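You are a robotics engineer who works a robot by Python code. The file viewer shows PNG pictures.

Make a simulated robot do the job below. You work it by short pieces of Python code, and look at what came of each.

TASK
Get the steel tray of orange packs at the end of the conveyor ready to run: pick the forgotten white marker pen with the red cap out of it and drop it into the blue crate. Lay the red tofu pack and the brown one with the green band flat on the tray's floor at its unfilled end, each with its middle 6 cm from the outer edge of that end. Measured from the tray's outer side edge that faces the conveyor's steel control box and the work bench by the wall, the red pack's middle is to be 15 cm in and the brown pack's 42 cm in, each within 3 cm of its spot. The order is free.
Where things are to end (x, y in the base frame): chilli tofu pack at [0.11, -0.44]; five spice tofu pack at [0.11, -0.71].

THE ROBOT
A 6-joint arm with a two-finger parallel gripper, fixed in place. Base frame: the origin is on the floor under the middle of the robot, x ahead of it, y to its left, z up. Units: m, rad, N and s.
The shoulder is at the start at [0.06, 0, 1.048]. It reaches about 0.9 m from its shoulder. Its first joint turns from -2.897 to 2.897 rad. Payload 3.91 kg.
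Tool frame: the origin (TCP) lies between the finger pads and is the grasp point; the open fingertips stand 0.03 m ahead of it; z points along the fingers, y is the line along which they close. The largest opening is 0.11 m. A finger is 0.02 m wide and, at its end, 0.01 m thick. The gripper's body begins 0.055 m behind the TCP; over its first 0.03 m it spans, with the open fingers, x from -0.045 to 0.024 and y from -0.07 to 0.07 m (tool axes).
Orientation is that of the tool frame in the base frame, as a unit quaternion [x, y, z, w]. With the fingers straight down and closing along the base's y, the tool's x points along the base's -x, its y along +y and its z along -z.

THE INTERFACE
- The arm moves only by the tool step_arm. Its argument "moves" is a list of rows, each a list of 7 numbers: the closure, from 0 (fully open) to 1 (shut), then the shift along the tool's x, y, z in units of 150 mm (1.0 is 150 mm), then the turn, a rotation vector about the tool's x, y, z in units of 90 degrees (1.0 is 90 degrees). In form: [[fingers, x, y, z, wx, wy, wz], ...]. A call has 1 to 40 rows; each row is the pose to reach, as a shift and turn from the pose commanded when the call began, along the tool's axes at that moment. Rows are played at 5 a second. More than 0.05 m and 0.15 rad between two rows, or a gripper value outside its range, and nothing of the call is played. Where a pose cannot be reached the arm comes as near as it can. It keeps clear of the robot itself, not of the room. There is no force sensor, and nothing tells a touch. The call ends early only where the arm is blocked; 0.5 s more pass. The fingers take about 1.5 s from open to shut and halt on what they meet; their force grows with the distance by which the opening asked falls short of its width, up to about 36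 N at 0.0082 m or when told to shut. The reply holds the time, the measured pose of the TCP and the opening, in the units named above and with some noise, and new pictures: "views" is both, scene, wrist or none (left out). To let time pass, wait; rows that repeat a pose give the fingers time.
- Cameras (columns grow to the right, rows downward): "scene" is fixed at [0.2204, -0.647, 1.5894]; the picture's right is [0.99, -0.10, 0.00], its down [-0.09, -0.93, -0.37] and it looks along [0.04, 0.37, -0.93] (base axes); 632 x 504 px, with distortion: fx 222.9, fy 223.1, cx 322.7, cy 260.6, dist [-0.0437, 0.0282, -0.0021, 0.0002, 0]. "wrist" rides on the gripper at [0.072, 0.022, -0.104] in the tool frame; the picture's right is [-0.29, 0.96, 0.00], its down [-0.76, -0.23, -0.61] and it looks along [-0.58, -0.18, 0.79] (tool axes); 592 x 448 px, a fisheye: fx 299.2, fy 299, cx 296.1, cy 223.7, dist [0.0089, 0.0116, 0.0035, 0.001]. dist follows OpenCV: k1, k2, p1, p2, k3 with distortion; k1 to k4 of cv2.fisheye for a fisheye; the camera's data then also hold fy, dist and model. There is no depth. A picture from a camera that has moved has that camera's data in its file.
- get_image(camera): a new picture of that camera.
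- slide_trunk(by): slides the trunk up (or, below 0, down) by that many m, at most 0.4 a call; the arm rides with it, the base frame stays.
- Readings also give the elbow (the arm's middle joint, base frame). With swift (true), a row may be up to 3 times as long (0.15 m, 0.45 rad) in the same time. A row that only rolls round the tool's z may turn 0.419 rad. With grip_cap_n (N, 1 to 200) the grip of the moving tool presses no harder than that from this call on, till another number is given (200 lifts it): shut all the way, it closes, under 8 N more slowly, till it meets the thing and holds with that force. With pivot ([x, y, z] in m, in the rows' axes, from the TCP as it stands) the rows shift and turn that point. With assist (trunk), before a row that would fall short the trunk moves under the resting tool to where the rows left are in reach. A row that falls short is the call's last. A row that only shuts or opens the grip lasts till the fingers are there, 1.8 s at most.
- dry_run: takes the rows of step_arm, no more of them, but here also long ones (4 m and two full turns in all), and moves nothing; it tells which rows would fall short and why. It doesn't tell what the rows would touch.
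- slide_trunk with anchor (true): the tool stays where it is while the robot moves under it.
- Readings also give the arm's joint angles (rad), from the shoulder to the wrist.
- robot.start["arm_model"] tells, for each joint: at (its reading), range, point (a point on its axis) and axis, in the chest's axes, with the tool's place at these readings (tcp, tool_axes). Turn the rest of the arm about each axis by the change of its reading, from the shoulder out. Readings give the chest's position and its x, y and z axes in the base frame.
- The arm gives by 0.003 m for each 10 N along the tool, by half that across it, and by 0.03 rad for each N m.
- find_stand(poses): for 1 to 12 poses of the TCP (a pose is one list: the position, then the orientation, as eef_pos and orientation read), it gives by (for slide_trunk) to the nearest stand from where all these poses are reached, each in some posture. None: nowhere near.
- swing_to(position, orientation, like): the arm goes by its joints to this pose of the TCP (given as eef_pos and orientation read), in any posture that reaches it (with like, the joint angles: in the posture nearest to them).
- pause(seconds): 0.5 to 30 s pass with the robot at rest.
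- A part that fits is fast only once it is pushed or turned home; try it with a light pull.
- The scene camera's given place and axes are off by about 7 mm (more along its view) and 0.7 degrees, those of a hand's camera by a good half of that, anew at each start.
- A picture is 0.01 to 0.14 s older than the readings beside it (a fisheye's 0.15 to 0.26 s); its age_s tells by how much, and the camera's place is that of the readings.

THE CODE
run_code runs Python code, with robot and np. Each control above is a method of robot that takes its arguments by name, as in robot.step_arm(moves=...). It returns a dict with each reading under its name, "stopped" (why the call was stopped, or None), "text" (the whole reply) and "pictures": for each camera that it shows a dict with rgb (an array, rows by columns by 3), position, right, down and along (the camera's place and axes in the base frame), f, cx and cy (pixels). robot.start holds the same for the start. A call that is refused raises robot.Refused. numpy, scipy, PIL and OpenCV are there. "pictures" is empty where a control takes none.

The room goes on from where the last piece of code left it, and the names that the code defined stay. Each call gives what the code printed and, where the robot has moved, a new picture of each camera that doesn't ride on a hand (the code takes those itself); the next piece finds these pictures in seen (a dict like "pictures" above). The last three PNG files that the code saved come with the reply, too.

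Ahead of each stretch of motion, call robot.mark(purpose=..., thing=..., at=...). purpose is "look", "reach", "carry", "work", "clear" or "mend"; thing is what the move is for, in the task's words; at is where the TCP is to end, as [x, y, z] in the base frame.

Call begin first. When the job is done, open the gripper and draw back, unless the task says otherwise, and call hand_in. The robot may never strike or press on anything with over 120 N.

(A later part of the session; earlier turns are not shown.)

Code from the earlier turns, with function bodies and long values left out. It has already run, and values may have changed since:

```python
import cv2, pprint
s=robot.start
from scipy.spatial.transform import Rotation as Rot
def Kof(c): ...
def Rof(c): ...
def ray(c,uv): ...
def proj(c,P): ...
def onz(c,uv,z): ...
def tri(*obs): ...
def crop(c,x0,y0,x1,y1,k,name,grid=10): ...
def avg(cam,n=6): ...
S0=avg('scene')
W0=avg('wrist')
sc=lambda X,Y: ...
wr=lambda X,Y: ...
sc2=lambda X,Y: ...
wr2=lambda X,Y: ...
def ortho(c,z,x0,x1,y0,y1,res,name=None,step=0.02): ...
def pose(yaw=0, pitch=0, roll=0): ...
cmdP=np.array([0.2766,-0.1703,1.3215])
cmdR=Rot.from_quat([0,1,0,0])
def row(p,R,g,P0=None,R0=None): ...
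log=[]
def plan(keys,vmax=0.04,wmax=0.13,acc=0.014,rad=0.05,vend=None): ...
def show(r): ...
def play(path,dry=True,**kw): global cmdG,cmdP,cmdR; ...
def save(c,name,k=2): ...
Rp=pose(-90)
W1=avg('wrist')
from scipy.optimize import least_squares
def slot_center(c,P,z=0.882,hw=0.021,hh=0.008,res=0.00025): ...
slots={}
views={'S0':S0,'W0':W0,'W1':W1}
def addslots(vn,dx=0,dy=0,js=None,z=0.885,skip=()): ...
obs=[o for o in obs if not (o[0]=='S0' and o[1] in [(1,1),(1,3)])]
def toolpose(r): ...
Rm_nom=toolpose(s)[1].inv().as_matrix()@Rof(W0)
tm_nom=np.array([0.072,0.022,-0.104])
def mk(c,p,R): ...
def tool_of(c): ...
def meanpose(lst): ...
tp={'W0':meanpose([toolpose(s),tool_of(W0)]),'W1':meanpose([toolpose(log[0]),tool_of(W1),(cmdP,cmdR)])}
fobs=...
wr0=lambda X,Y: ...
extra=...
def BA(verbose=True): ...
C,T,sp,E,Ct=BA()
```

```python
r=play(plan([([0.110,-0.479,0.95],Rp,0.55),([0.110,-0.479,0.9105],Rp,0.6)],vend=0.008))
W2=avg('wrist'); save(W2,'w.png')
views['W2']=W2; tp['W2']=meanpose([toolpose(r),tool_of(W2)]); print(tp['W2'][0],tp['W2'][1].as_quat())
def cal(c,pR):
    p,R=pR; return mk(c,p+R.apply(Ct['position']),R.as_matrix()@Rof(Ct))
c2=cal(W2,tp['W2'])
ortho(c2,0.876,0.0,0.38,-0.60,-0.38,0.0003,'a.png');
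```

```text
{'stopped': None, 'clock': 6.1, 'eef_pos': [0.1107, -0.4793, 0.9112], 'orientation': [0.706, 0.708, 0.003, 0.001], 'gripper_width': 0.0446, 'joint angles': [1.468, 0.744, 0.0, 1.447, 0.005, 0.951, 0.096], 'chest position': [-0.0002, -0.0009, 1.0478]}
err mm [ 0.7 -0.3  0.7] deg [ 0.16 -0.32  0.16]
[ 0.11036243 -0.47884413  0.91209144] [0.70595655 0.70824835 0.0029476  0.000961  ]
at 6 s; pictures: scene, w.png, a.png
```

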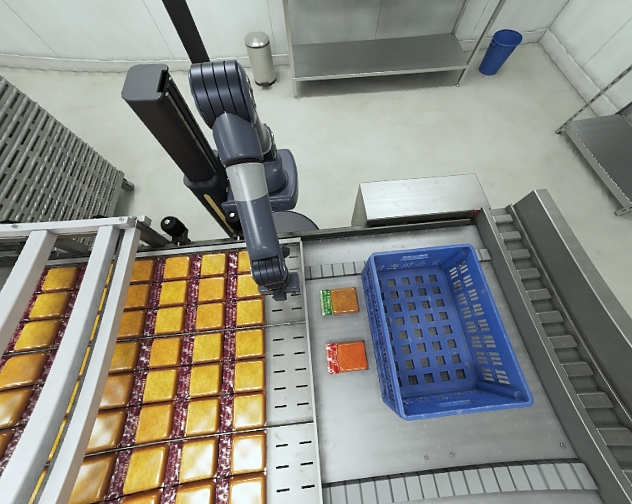

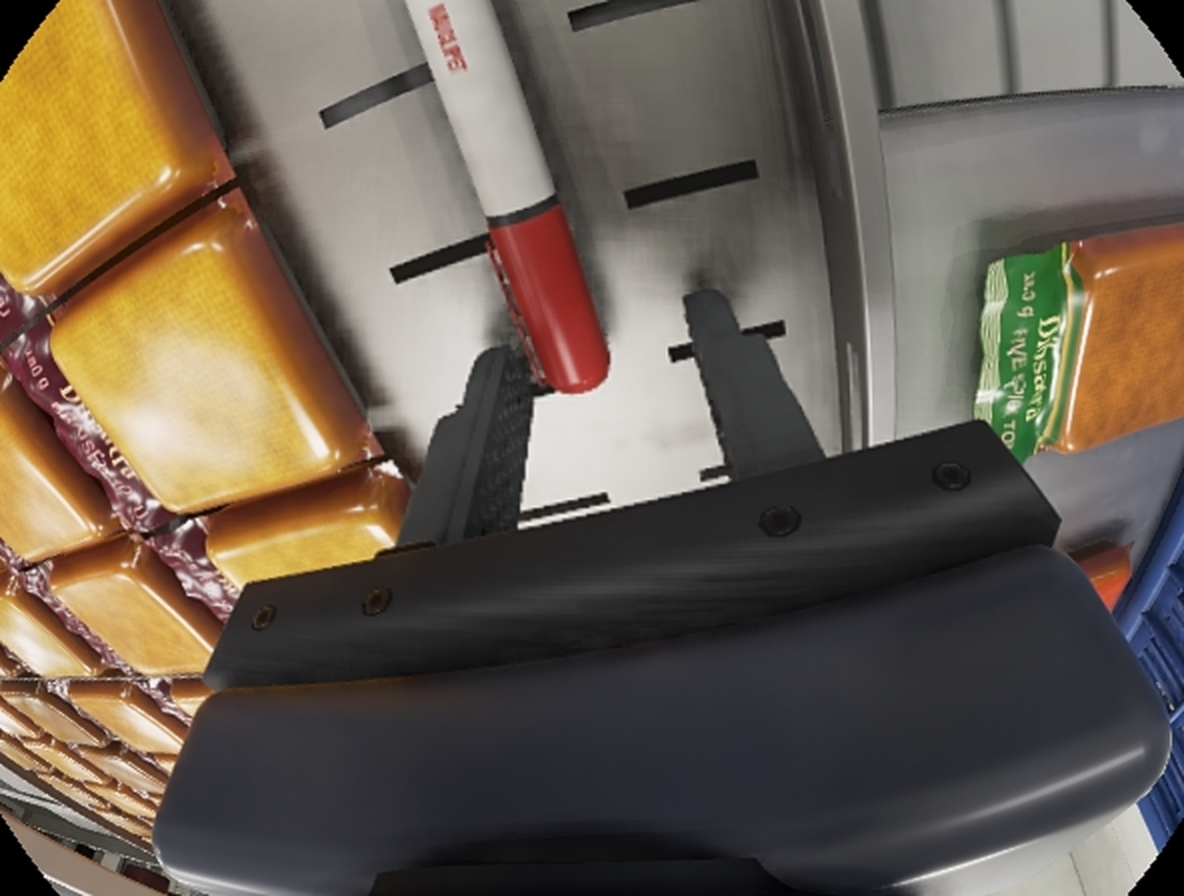

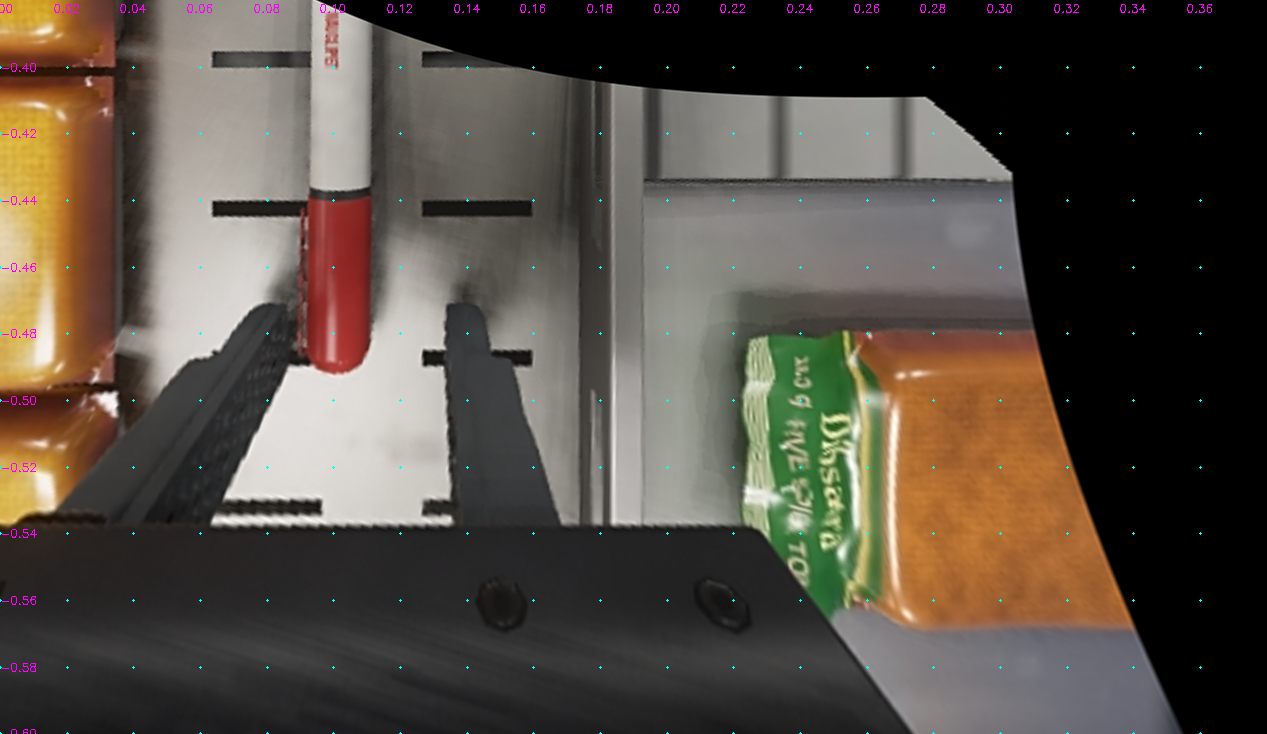

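```python
W2b=avg('wrist'); print('diff',np.abs(W2b['rgb'].astype(int)-W2['rgb']).mean())
for k in [(1,2)]:
    uv,inf=slot_center(c2,sp(k),0.876); print(k,uv,inf); obs.append(('W2',k,uv))
extra['gr_c1'].append(('W2',(494,132)))
extra['sl_a']=[('W1',(203,56)),('W2',(161,60.5))]
extra['sl_b']=[('W1',(224.5,109.5)),('W2',(196,137.5))]
extra['sl_c']=[('W1',(245.3,159)),('W0',(106.1,32.2))]
del extra['sl_c']
extra['sl_d']=[('W1',(359.5,127.5)),('W2',(392.3,163.5))]
extra['sl_e']=[('W1',(319.5,137.7)),('W2',(334.3,176.3))]
fobs+= [(0.044,1,1,(341,147.5))]
C,T,sp,E,Ct=BA()
for uv in [(224,0),(261.5,107),(288,182)]: print(onz(C['W2'],uv,0.885).round(4))
ortho(mk(W2b,C['W2']['position'],Rof(C['W2'])),0.885,0.02,0.2,-0.55,-0.38,0.0002,'a.png',0.01);
S1=avg('scene'); crop(S1,240,225,380,390,8,'b.png')
```

```text
diff 0.4262236566924067
(1, 2) [345.70744592  91.13957658] (array([ 0.14309621, -0.44241856,  0.876     ]), np.float64(0.03275000000000003), np.float64(0.004750000000000032))
cost 15.767532171715231 172
mount [ 0.4 -3.4 -4.3  1.7 -0.2  3.2] [1.1 0.5 1.8 3.  2.8 2.5]
scene [-2.1 -8.2  4.5 -5.5  6.  -2.6]
grid [ 0.1112 -0.3517  0.8771  0.0628  0.0447  0.    ] [0.8 1.  2.6 0.4 0.2 3.3]
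finger [0.0098 0.0009 0.0306 0.0004]
W0 [-0.2 -0.2 -0.1 -0.1  0.4  0.4]
W1 [ 0.7 -0.2  0.2 -0.1 -0.4 -0.1]
W2 [-0.4  0.7 -0.2  0.1  0.2 -0.1]
br_c1 [ 0.3422 -0.4799  0.8744]
gr_c1 [ 0.2222 -0.4787  0.8796]
gr_c2 [ 0.2227 -0.5631  0.8765]
sl_a [ 0.0647 -0.397   0.8795]
sl_b [ 0.0642 -0.4409  0.8783]
sl_d [ 0.1586 -0.4847  0.8794]
sl_e [ 0.1263 -0.487   0.8739]
[array([0.3, 0.6]), array([ 0.5, -0.1]), array([-0.5, -0.4]), array([ 0.4, -0.6]), array([-0.1,  0.2]), array([-0.1, -0.4]), array([0.1, 0.6]), array([-0.7,  0.4])]
[ 0.1038 -0.3839  0.885 ]
[ 0.103  -0.4357  0.885 ]
[ 0.1027 -0.4773  0.885 ]
at 6 s; pictures: a.png, b.png
```

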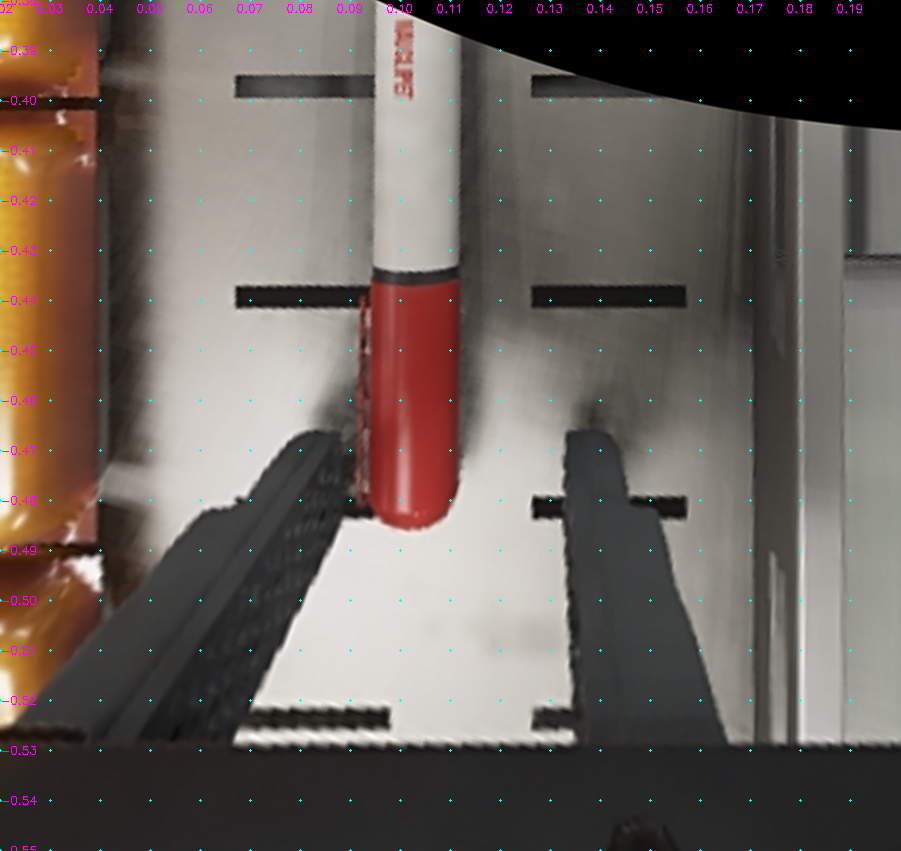

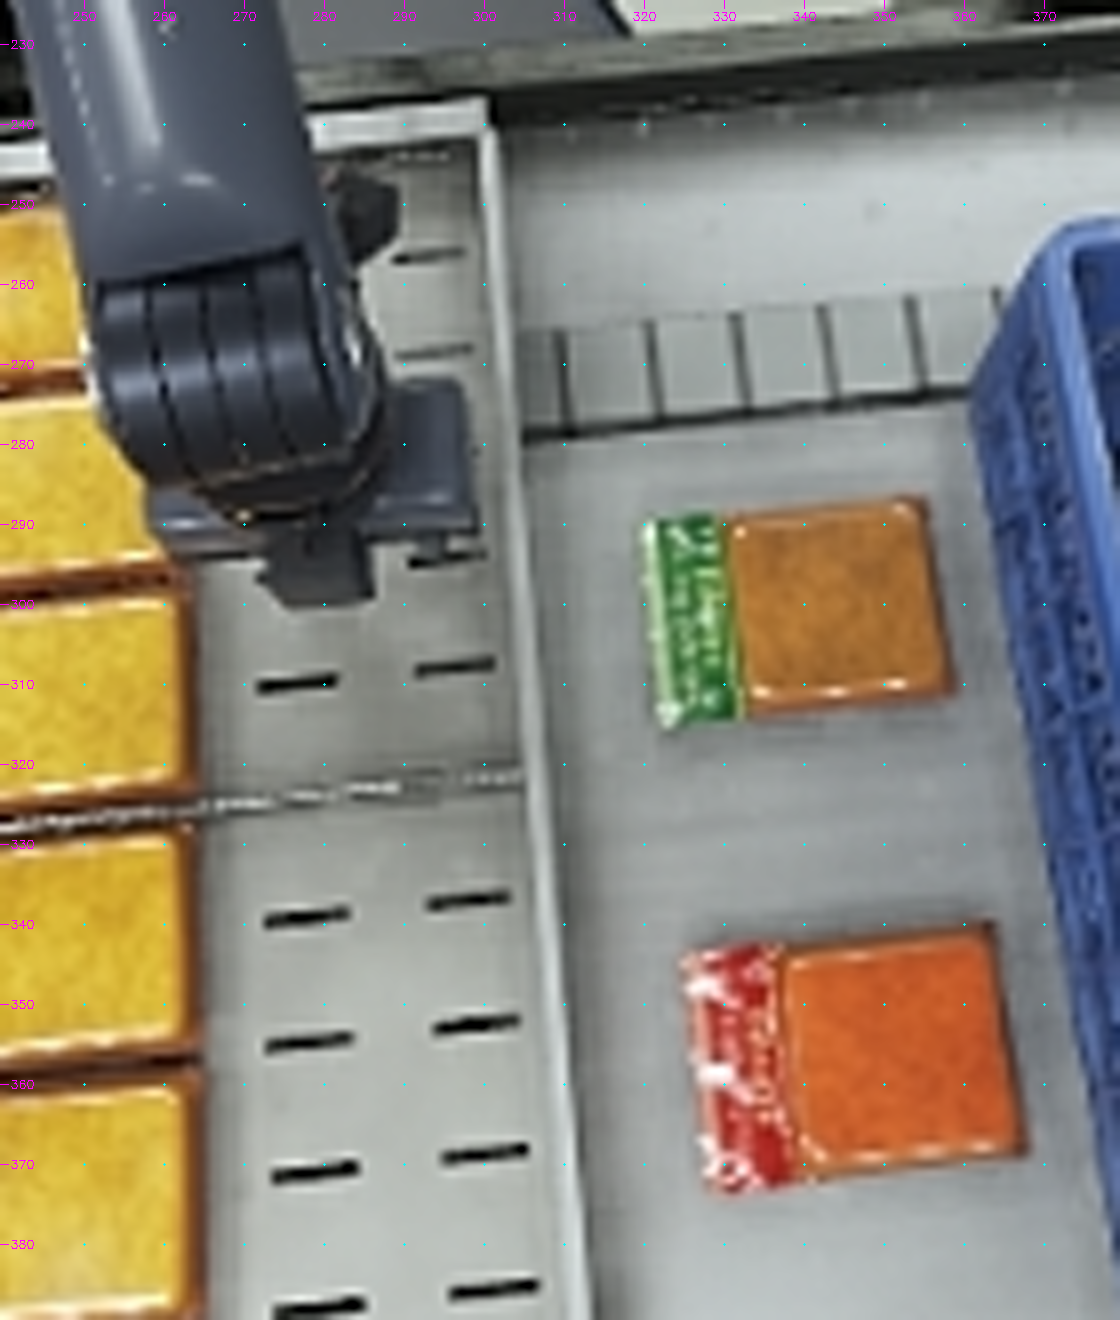

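```python
robot.mark(purpose='reach',thing='white marker pen with the red cap',at=[0.103,-0.418,0.910])
r=play(plan([([0.103,-0.462,0.912],Rp,0.6),([0.103,-0.418,0.910],Rp,0.6)],rad=0.015,vend=0.01))
W3=avg('wrist'); save(W3,'w.png')
views['W3']=W3; tp['W3']=meanpose([toolpose(r),tool_of(W3)]); print(tp['W3'][0],tp['W3'][1].as_quat())
c3=cal(W3,tp['W3'])
ortho(c3,0.885,0.02,0.2,-0.5,-0.3,0.0002,'a.png',0.01);
```

```text
{'stopped': None, 'clock': 7.5, 'eef_pos': [0.1019, -0.4174, 0.9093], 'orientation': [0.706, 0.708, 0.002, 0.002], 'gripper_width': 0.0446, 'joint angles': [1.468, 0.627, 0.0, 1.672, 0.005, 0.843, 0.096], 'chest position': [-0.0002, -0.0007, 1.0477]}
err mm [-1.1  0.6 -0.7] deg [ 0.   -0.32  0.16]
[ 0.1021074  -0.41823843  0.90973316] [0.70607399 0.7081331  0.00216707 0.00152877]
at 7 s; pictures: scene, w.png, a.png
```

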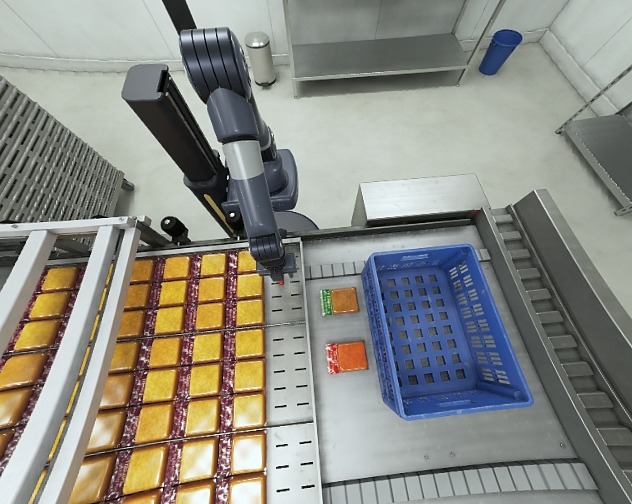

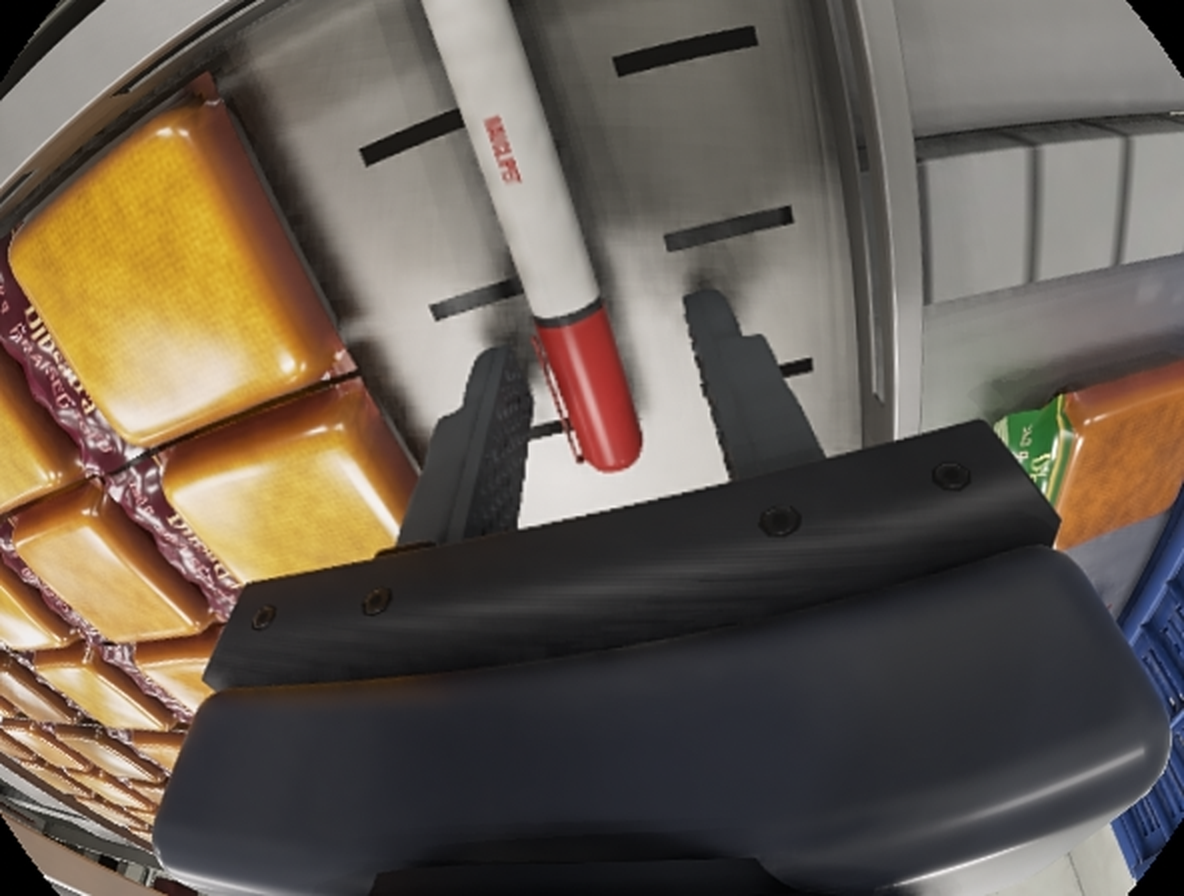

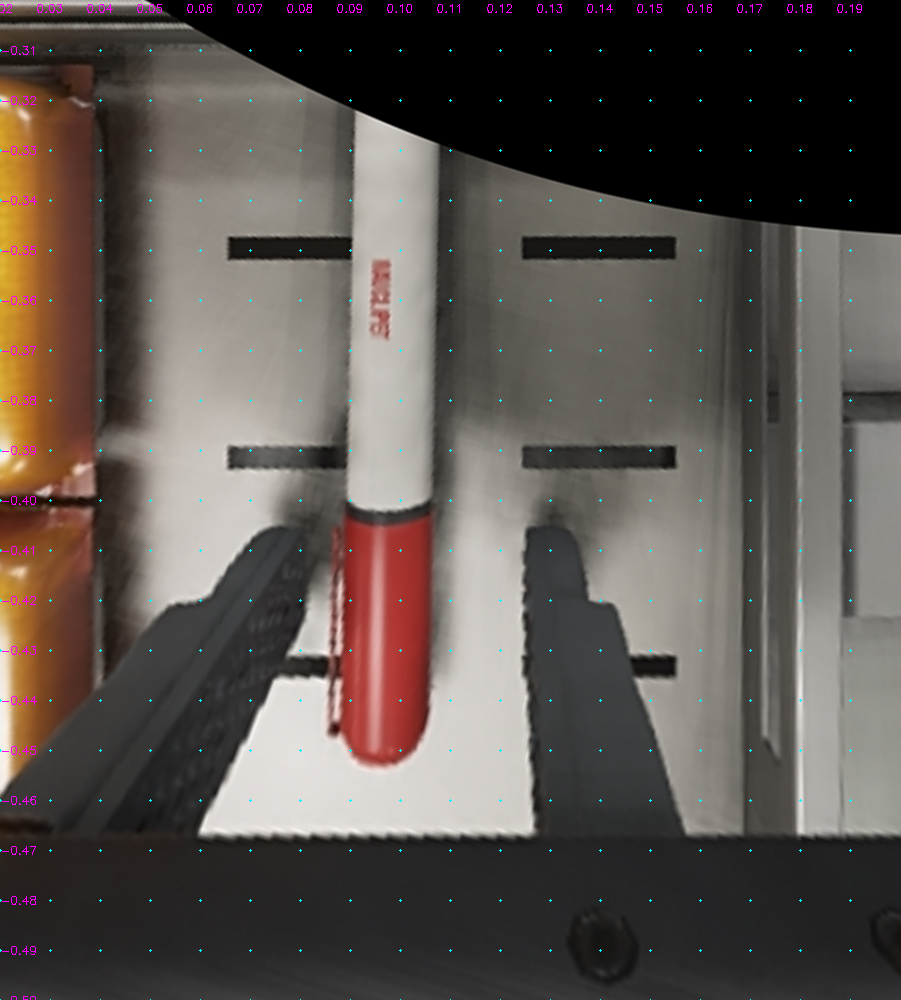

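```python
r=robot.pause(seconds=0.7); show(r)
W3b=avg('wrist'); print('diff',np.abs(W3b['rgb'].astype(int)-W3['rgb']).mean())
tp['W3']=meanpose([toolpose(log[-1]),tool_of(W3),toolpose(r),tool_of(W3b)]); print(tp['W3'][0])
c3=cal(W3b,tp['W3'])
ortho(c3,0.885,0.02,0.2,-0.5,-0.3,0.0002,'a.png',0.01);
```

```text
{'stopped': None, 'clock': 8.2, 'eef_pos': [0.1018, -0.4171, 0.909], 'orientation': [0.706, 0.708, 0.003, 0.001], 'gripper_width': 0.0446, 'joint angles': [1.468, 0.627, 0.0, 1.674, 0.005, 0.843, 0.094], 'chest position': [-0.0002, -0.0007, 1.0477]}
err mm [-1.2  0.9 -1. ] deg [ 0.16 -0.32  0.16]
diff 7.203298443532819
[ 0.1020595  -0.41808819  0.90959035]
at 8 s; pictures: scene, a.png
```

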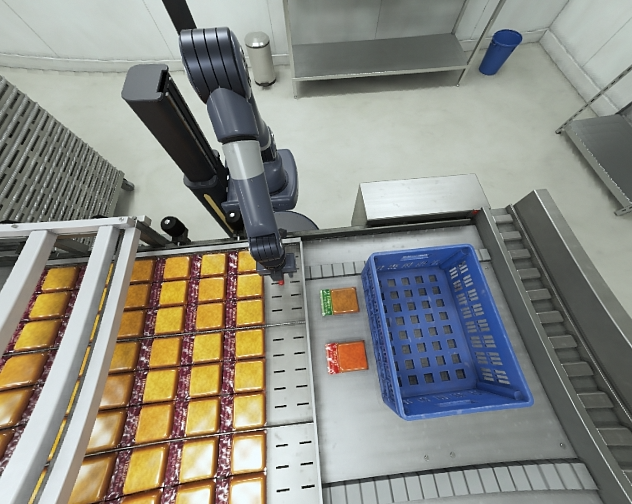

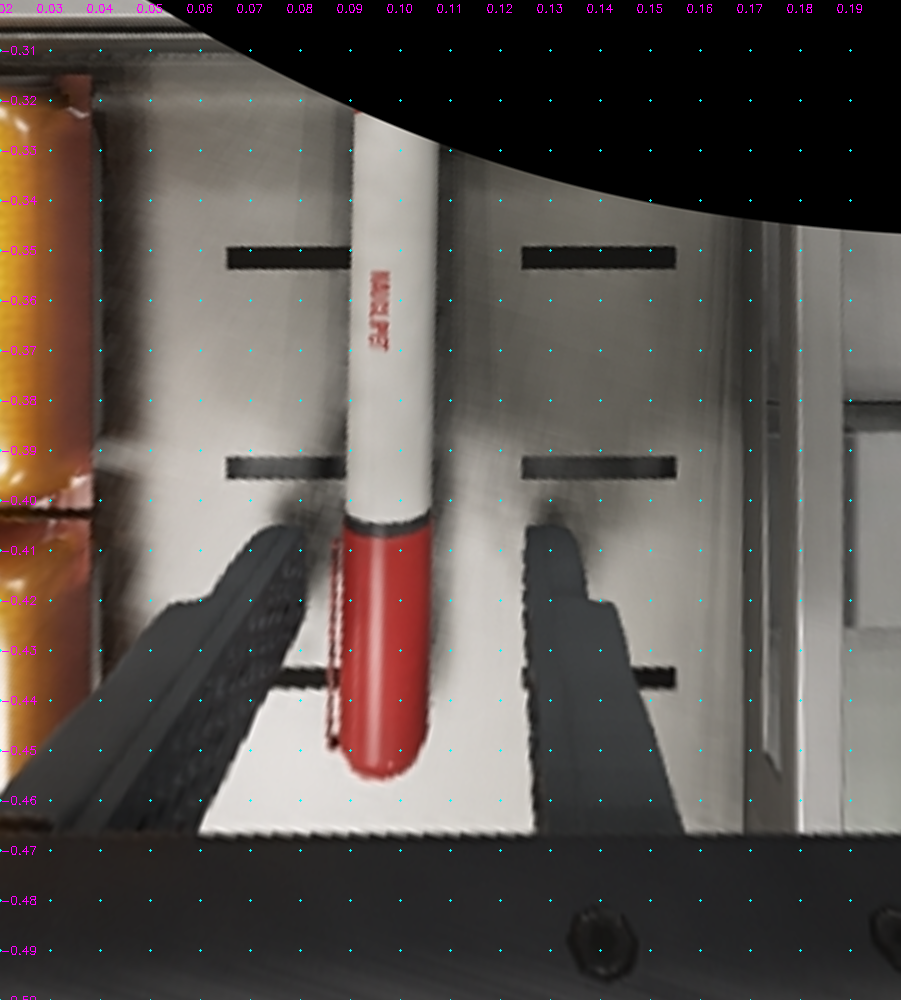

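```python
views['W3']=W3b
for k in [(1,0),(1,1)]:
    uv,inf=slot_center(c3,sp(k),0.877); print(k,uv,inf); obs.append(('W3',k,uv))
lagdir={'W1':np.array([0,0,1.]),'W2':np.array([0,0,1.])}
def corners(c,P,z=0.877,res=0.0001):
    pass
import inspect
def BA(verbose=True):
    wn=[k for k in views if k[0]=='W']; en=list(extra)
    def unpack(x):
        Rm=Rm_nom@Rot.from_rotvec(x[3:6]).as_matrix(); tm=tm_nom+x[0:3]
        C={}
        for k in views:
            if k[0]=='S': C[k]=mk(views[k],S0['position']+x[6:9],Rot.from_rotvec(x[9:12]).as_matrix()@Rof(S0))
        T={}
        for i,k in enumerate(wn):
            d=x[22+7*i:29+7*i]; p=tp[k][0]+d[:3]+lagdir.get(k,np.zeros(3))*d[6]; R=Rot.from_rotvec(d[3:6])*tp[k][1]; T[k]=(p,R)
            C[k]=mk(views[k],p+R.apply(tm),R.as_matrix()@Rm)
        g=x[12:18]
        def sp(k):
            v=np.array([(k[0]-.5)*g[3],-k[1]*g[4],0]); return g[:3]+Rot.from_euler('z',g[5]).apply(v)
        E={k:x[22+7*len(wn)+3*i:][:3] for i,k in enumerate(en)}
        return C,T,sp,E,mk(W0,tm,Rm)
    def f(x):
        C,T,sp,E,Ct=unpack(x); r=[x[0:3]/0.0025,x[3:6]/0.0045,x[6:9]/0.005,x[9:12]/0.008,[(x[18]-0.01)/0.001,x[19]/0.0007,(x[20]-0.03)/0.001,x[21]/0.0007]]
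        for i in range(len(wn)): d=x[22+7*i:29+7*i]; r+=[d[:3]/0.0008,d[3:6]/0.002,[(d[6]-0.0012)/0.0015]]
        for vn,k,uv in obs: r.append((proj(C[vn],sp(k))-uv)/0.3)
        for k in en:
            for vn,uv in extra[k]: r.append((proj(C[vn],E[k])-uv)/1.0)
            if k[:2]=='sl': r.append([(E[k][2]-x[14])/0.0005])
        for w_,sy,sx,uv in fobs: r.append((proj(Ct,[sx*x[18]+x[21],sy*(w_/2+x[19]),x[20]])-uv)/0.8)
        return np.concatenate(r)
    x0=np.r_[np.zeros(12),0.111,-0.351,0.877,0.063,0.0447,0,0.01,0,0.03,0,np.zeros(7*len(wn)),np.concatenate([tri(*[(views[v],uv) for v,uv in extra[k]])[0] for k in en])]
    o=least_squares(f,x0,x_scale=0.001,loss='soft_l1'); x=o.x
    sd=np.sqrt(np.diag(np.linalg.inv(o.jac.T@o.jac)))
    C,T,sp,E,Ct=unpack(x)
    if verbose:
        print('cost',o.cost,len(o.fun)); print('mount',(x[:6]*1000).round(1),(sd[:6]*1000).round(1)); print('scene',(x[6:12]*1000).round(1))
        print('grid',x[12:18].round(4),(sd[12:18]*1000).round(1)); print('finger',x[18:22].round(4))
        for i,k in enumerate(wn): print(k,(x[22+7*i:29+7*i]*1000).round(1))
        for k in en: print(k,E[k].round(4))
    return C,T,sp,E,Ct
C,T,sp,E,Ct=BA()
save(W3b,'w.png')
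```

```text
(1, 0) [344.09949591  29.10739512] (array([ 0.14089236, -0.35179694,  0.877     ]), np.float64(0.03250000000000004), np.float64(0.004500000000000004))
(1, 1) [366.62107925 118.03612715] (array([ 0.14152002, -0.39638914,  0.877     ]), np.float64(0.03250000000000004), np.float64(0.0050000000000000044))
cost 19.653935091510583 190
mount [ 0.2 -3.4 -4.4  3.1 -0.5  2.9] [1.1 0.5 1.8 3.1 2.9 2.5]
scene [-2.1 -8.3  4.7 -5.4  6.3 -1.4]
grid [ 0.1106 -0.3518  0.8771  0.0629  0.0447  0.0012] [0.7 0.9 2.4 0.3 0.2 3.3]
finger [0.0098 0.0009 0.0306 0.0004]
W0 [-0.2 -0.1 -0.   0.   0.4  1.3  1.2]
W1 [ 0.3 -0.4 -0.2 -0.1 -0.1  0.4  0.6]
W2 [-0.8  0.6 -0.3  0.   0.2  0.  -0.1]
W3 [ 0.7  0.1  0.4  0.2 -0.2 -1.7  1.2]
br_c1 [ 0.3418 -0.4798  0.8746]
gr_c1 [ 0.2219 -0.4789  0.8794]
gr_c2 [ 0.2223 -0.5631  0.8765]
sl_a [ 0.0632 -0.397   0.8771]
sl_b [ 0.0632 -0.4412  0.8771]
sl_d [ 0.1586 -0.486   0.8771]
sl_e [ 0.1259 -0.4855  0.8771]
at 8 s; pictures: w.png
```

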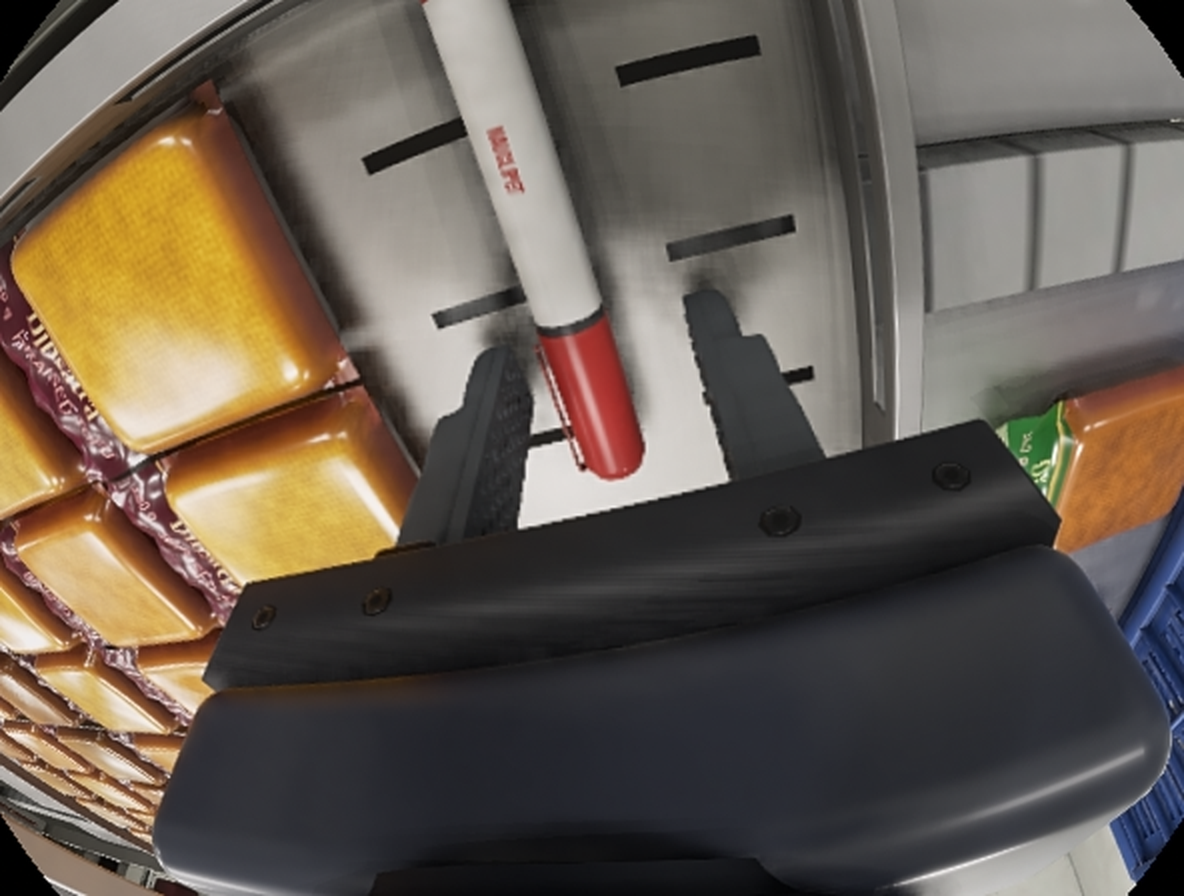

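```python
robot.mark(purpose='reach',thing='white marker pen with the red cap',at=[0.099,-0.388,0.9105])
path=plan([([0.099,-0.388,0.9105],Rp,0.62)],vend=0.01)
path+=[(path[-1][0],Rp,1.0)]
r=play(path,grip_cap_n=20)
W4=avg('wrist'); save(W4,'w.png')
```

```text
{'stopped': None, 'clock': 10.7, 'eef_pos': [0.1, -0.3876, 0.911], 'orientation': [0.706, 0.708, -0.002, 0.002], 'gripper_width': 0.016, 'joint angles': [1.468, 0.564, 0.0, 1.78, -0.002, 0.794, 0.101], 'chest position': [-0.0002, -0.0006, 1.0477]}
err mm [1.  0.4 0.5] deg [-0.32 -0.    0.16]
at 11 s; pictures: scene, w.png
```

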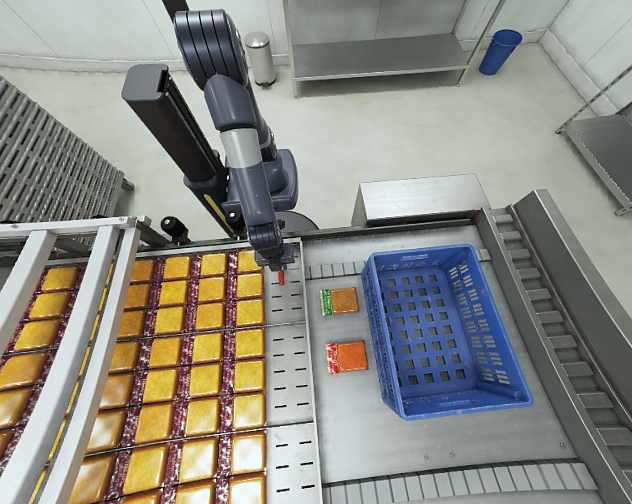

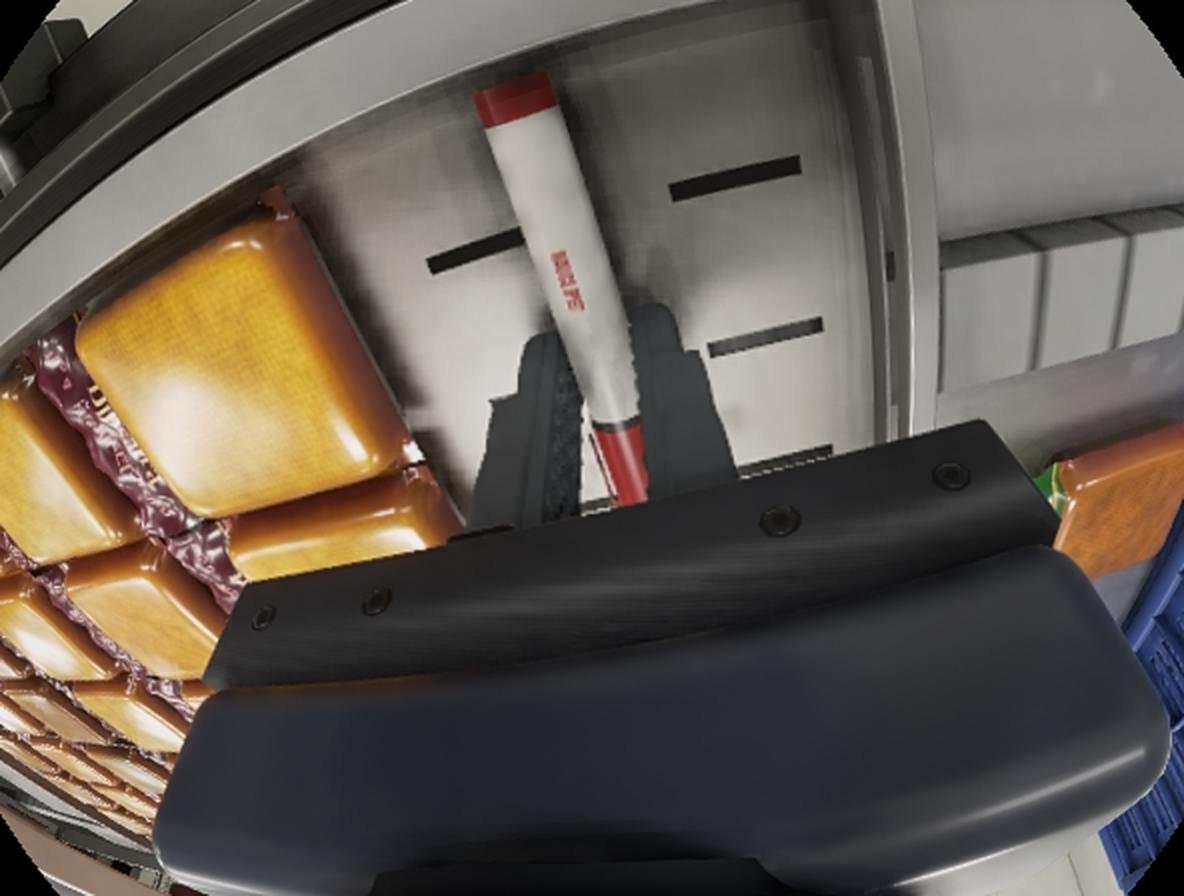

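```python
views['W4']=W4; tp['W4']=meanpose([toolpose(r),tool_of(W4)])
robot.mark(purpose='carry',thing='white marker pen with the red cap',at=[0.50,-0.575,0.97])
r=robot.slide_trunk(by=0.07); cmdP=cmdP+[0,0,0.07]; show(r); print(r['text'])
W5=avg('wrist'); save(W5,'w.png')
```

```text
{'stopped': None, 'clock': 12.1, 'eef_pos': [0.0991, -0.3881, 0.9793], 'orientation': [0.706, 0.708, -0.001, 0.001], 'gripper_width': 0.0159, 'joint angles': [1.466, 0.562, 0.0, 1.778, -0.002, 0.799, 0.101], 'chest position': [-0.0004, -0.001, 1.1156]}
err mm [ 0.1 -0.1 -1.2] deg [-0.16 -0.    0.16]
clock: 12.1
eef_pos: [0.0991, -0.3881, 0.9793]
orientation: [0.706, 0.708, -0.001, 0.001]
gripper_width: 0.0159
joint angles: [1.466, 0.562, 0.0, 1.778, -0.002, 0.799, 0.101]
elbow: [0.0765, -0.1664, 1.4392]
trunk travel left (down, up): [-0.558, 0.032]
chest position: [-0.0004, -0.001, 1.1156]
chest axes: [[1.0, 0.0, 0.0002], [0.0, 1.0, 0.0005], [-0.0002, -0.0005, 1.0]]
at 12 s; pictures: scene, w.png
```

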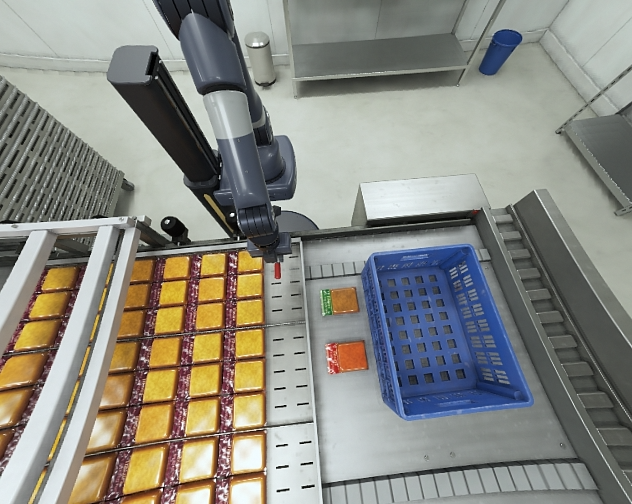

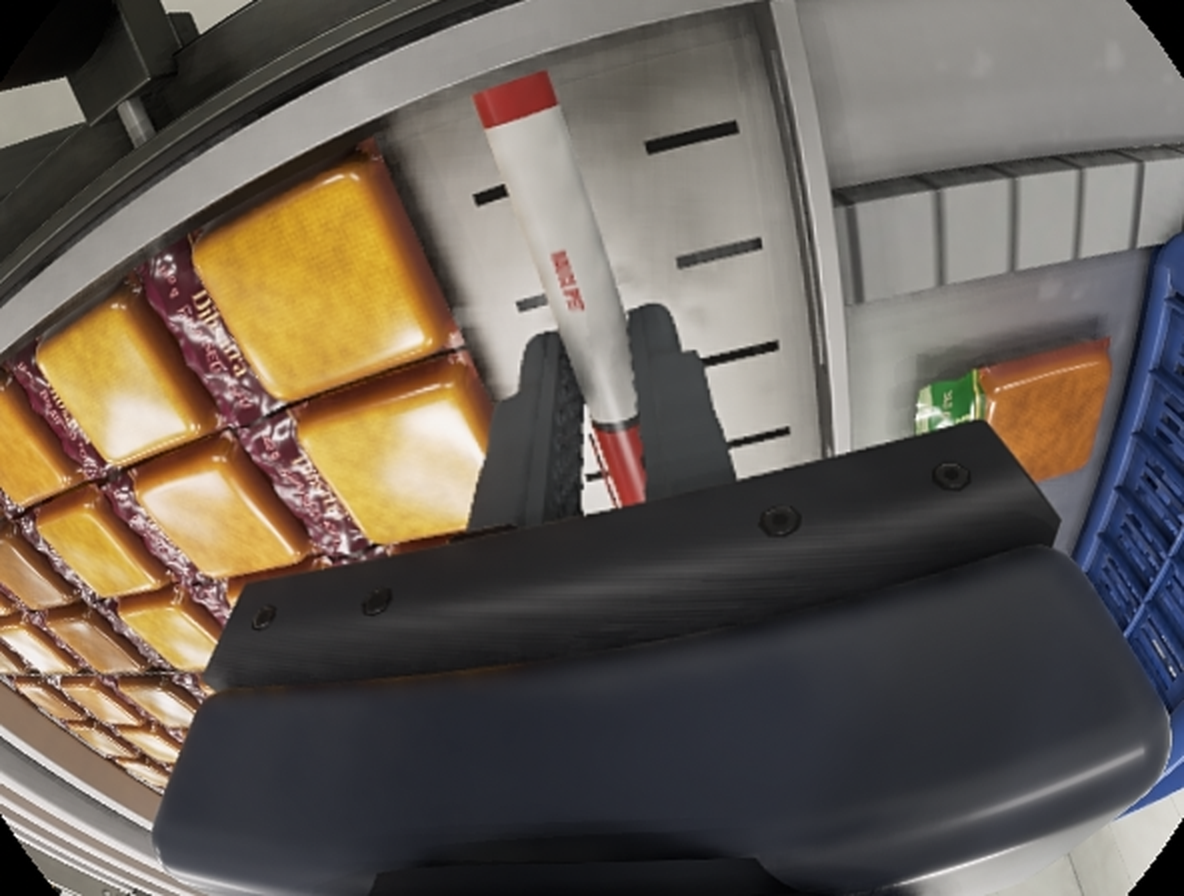

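```python
views['W5']=W5; tp['W5']=meanpose([toolpose(r),tool_of(W5)]); lagdir['W5']=np.array([0,0,-1.])
for a in [(140,148),(720,92),(1095,1035),(325,1125)]: print(onz(C['S0'],sc2(*a),1.027).round(3))
print(tri((C['S0'],sc2(325,1125)),(C['W0'],wr2(124,556))))
Rc=pose(-53,15)
path=plan([([0.24,-0.45,1.115],pose(-75,5),1),([0.49,-0.565,1.115],Rc,1),([0.505,-0.585,0.965],Rc,1)],rad=[0.1,0.06],vmax=0.045)
for p,R,g in path: print(p.round(3))
robot.mark(purpose='carry',thing='white marker pen with the red cap',at=[0.505,-0.585,0.965])
r=play(path)
W6=avg('wrist'); save(W6,'w.png')
```

```text
[ 0.377 -0.432  1.027]
[ 0.656 -0.433  1.027]
[ 0.661 -0.817  1.027]
[ 0.375 -0.817  1.027]
(array([ 0.37396478, -0.81747053,  1.02721678]), [array([-0.5,  0.1]), array([0.2, 0.4])])
[ 0.104 -0.39   0.985]
[ 0.118 -0.397  0.999]
[ 0.142 -0.407  1.021]
[ 0.172 -0.42   1.05 ]
[ 0.204 -0.434  1.076]
[ 0.239 -0.45   1.096]
[ 0.277 -0.467  1.109]
[ 0.317 -0.485  1.115]
[ 0.356 -0.503  1.115]
[ 0.396 -0.522  1.115]
[ 0.436 -0.54   1.115]
[ 0.473 -0.558  1.104]
[ 0.494 -0.571  1.069]
[ 0.499 -0.577  1.026]
[ 0.502 -0.581  0.993]
[ 0.504 -0.584  0.972]
[ 0.505 -0.585  0.965]
{'stopped': None, 'clock': 16.6, 'eef_pos': [0.5058, -0.5862, 0.9635], 'orientation': [0.443, 0.887, -0.059, 0.116], 'gripper_width': 0.0159, 'joint angles': [0.918, 1.361, 0.0, 0.298, -0.003, 1.222, 0.007], 'chest position': [0.0011, -0.0016, 1.1158]}
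err mm [ 0.8 -1.2 -1.5] deg [-0.03  0.11 -0.09]
at 17 s; pictures: scene, w.png
```

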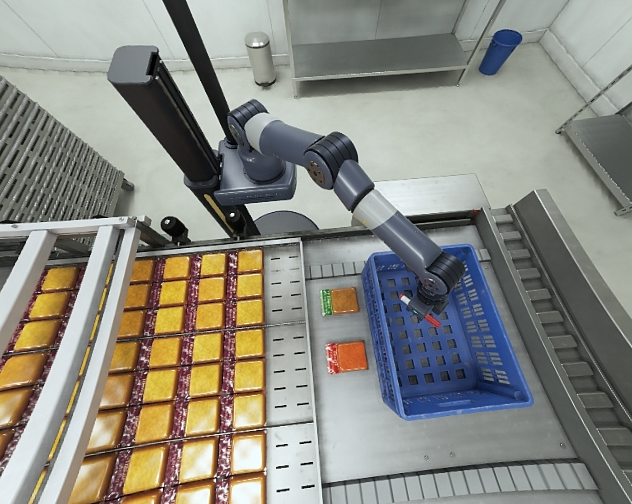

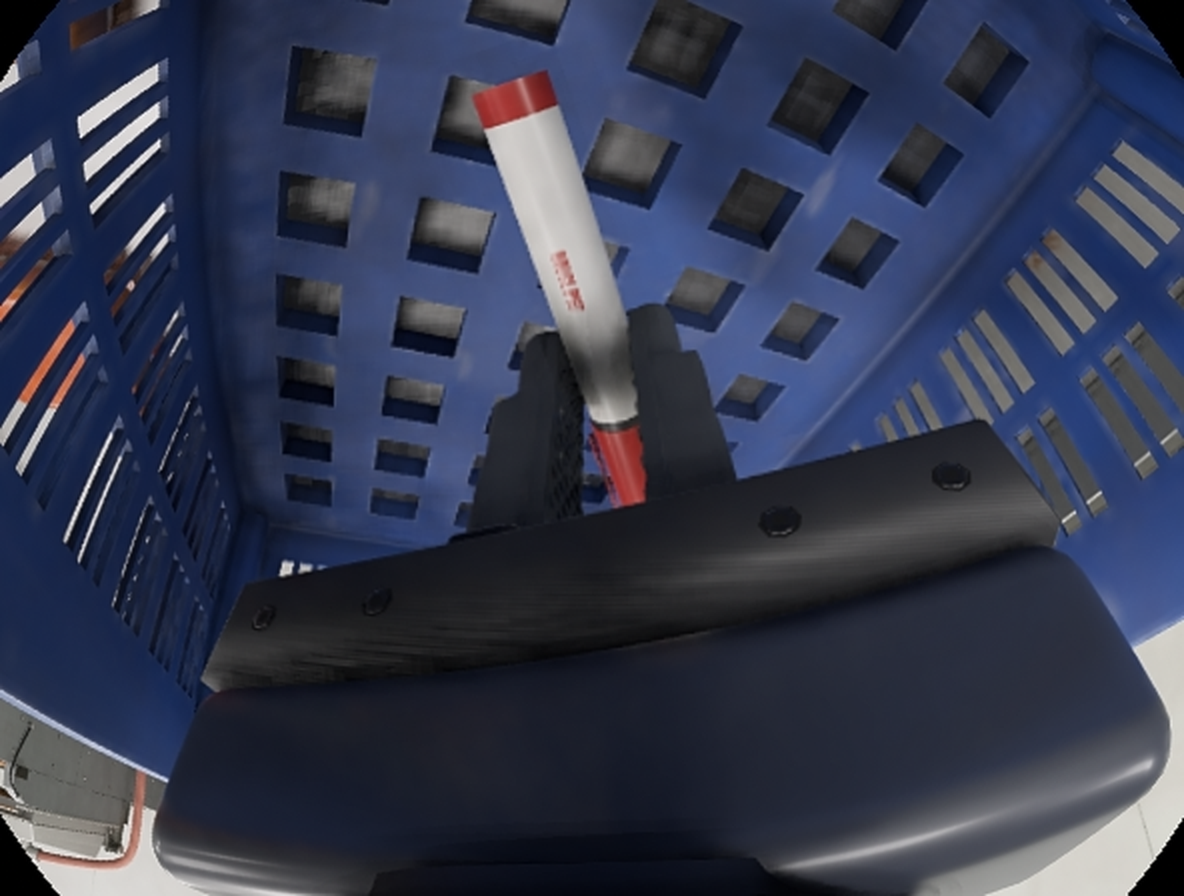

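```python
robot.mark(purpose='clear',thing='white marker pen with the red cap',at=[0.505,-0.585,0.965])
r=play([(cmdP.copy(),cmdR,0.65)])
Rb=pose(0,12)
path=plan([([0.485,-0.562,1.105],pose(-48,15),0.4),([0.285,-0.521,1.105],pose(-6,12),0.0),([0.288,-0.521,0.965],Rb,0.0)],rad=[0.06,0.06],vmax=0.045,vend=0.01)
for p,R,g in path: print(p.round(3),round(g,2))
robot.mark(purpose='reach',thing='brown tofu pack with the green band',at=[0.29,-0.521,0.908])
r=play(path)
W7=avg('wrist'); save(W7,'w.png')
views['W7']=W7; tp['W7']=meanpose([toolpose(r),tool_of(W7)]); lagdir['W7']=np.array([0,0,1.])
c7=cal(W7,tp['W7'])
ortho(c7,0.876,0.0,0.4,-0.75,-0.38,0.0003,'a.png');
```

```text
{'stopped': None, 'clock': 17.4, 'eef_pos': [0.5067, -0.5852, 0.9646], 'orientation': [0.443, 0.887, -0.058, 0.115], 'gripper_width': 0.0387, 'joint angles': [0.918, 1.36, 0.0, 0.297, -0.003, 1.225, 0.007], 'chest position': [0.0011, -0.0016, 1.1158]}
err mm [ 1.7 -0.2 -0.4] deg [ 0.12  0.16 -0.09]
[ 0.504 -0.584  0.972] 0.64
[ 0.501 -0.58   0.993] 0.6
[ 0.496 -0.575  1.026] 0.54
[ 0.488 -0.568  1.068] 0.46
[ 0.462 -0.558  1.1  ] 0.36
[ 0.428 -0.55   1.105] 0.29
[ 0.393 -0.543  1.105] 0.22
[ 0.358 -0.536  1.105] 0.15
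[ 0.324 -0.529  1.104] 0.08
[ 0.294 -0.523  1.085] 0.02
[ 0.286 -0.521  1.044] 0.0
[ 0.287 -0.521  1.01 ] 0.0
[ 0.288 -0.521  0.985] 0.0
[ 0.288 -0.521  0.97 ] 0.0
[ 0.288 -0.521  0.965] 0.0
{'stopped': None, 'clock': 20.7, 'eef_pos': [0.2885, -0.5211, 0.9635], 'orientation': [0.0, 0.995, 0.0, 0.104], 'gripper_width': 0.1085, 'joint angles': [1.227, 0.934, 0.0, 1.155, 0.234, 0.991, -1.349], 'chest position': [0.0007, -0.0011, 1.1164]}
err mm [ 0.5 -0.1 -1.5] deg [0.   0.07 0.  ]
at 21 s; pictures: scene, w.png, a.png
```

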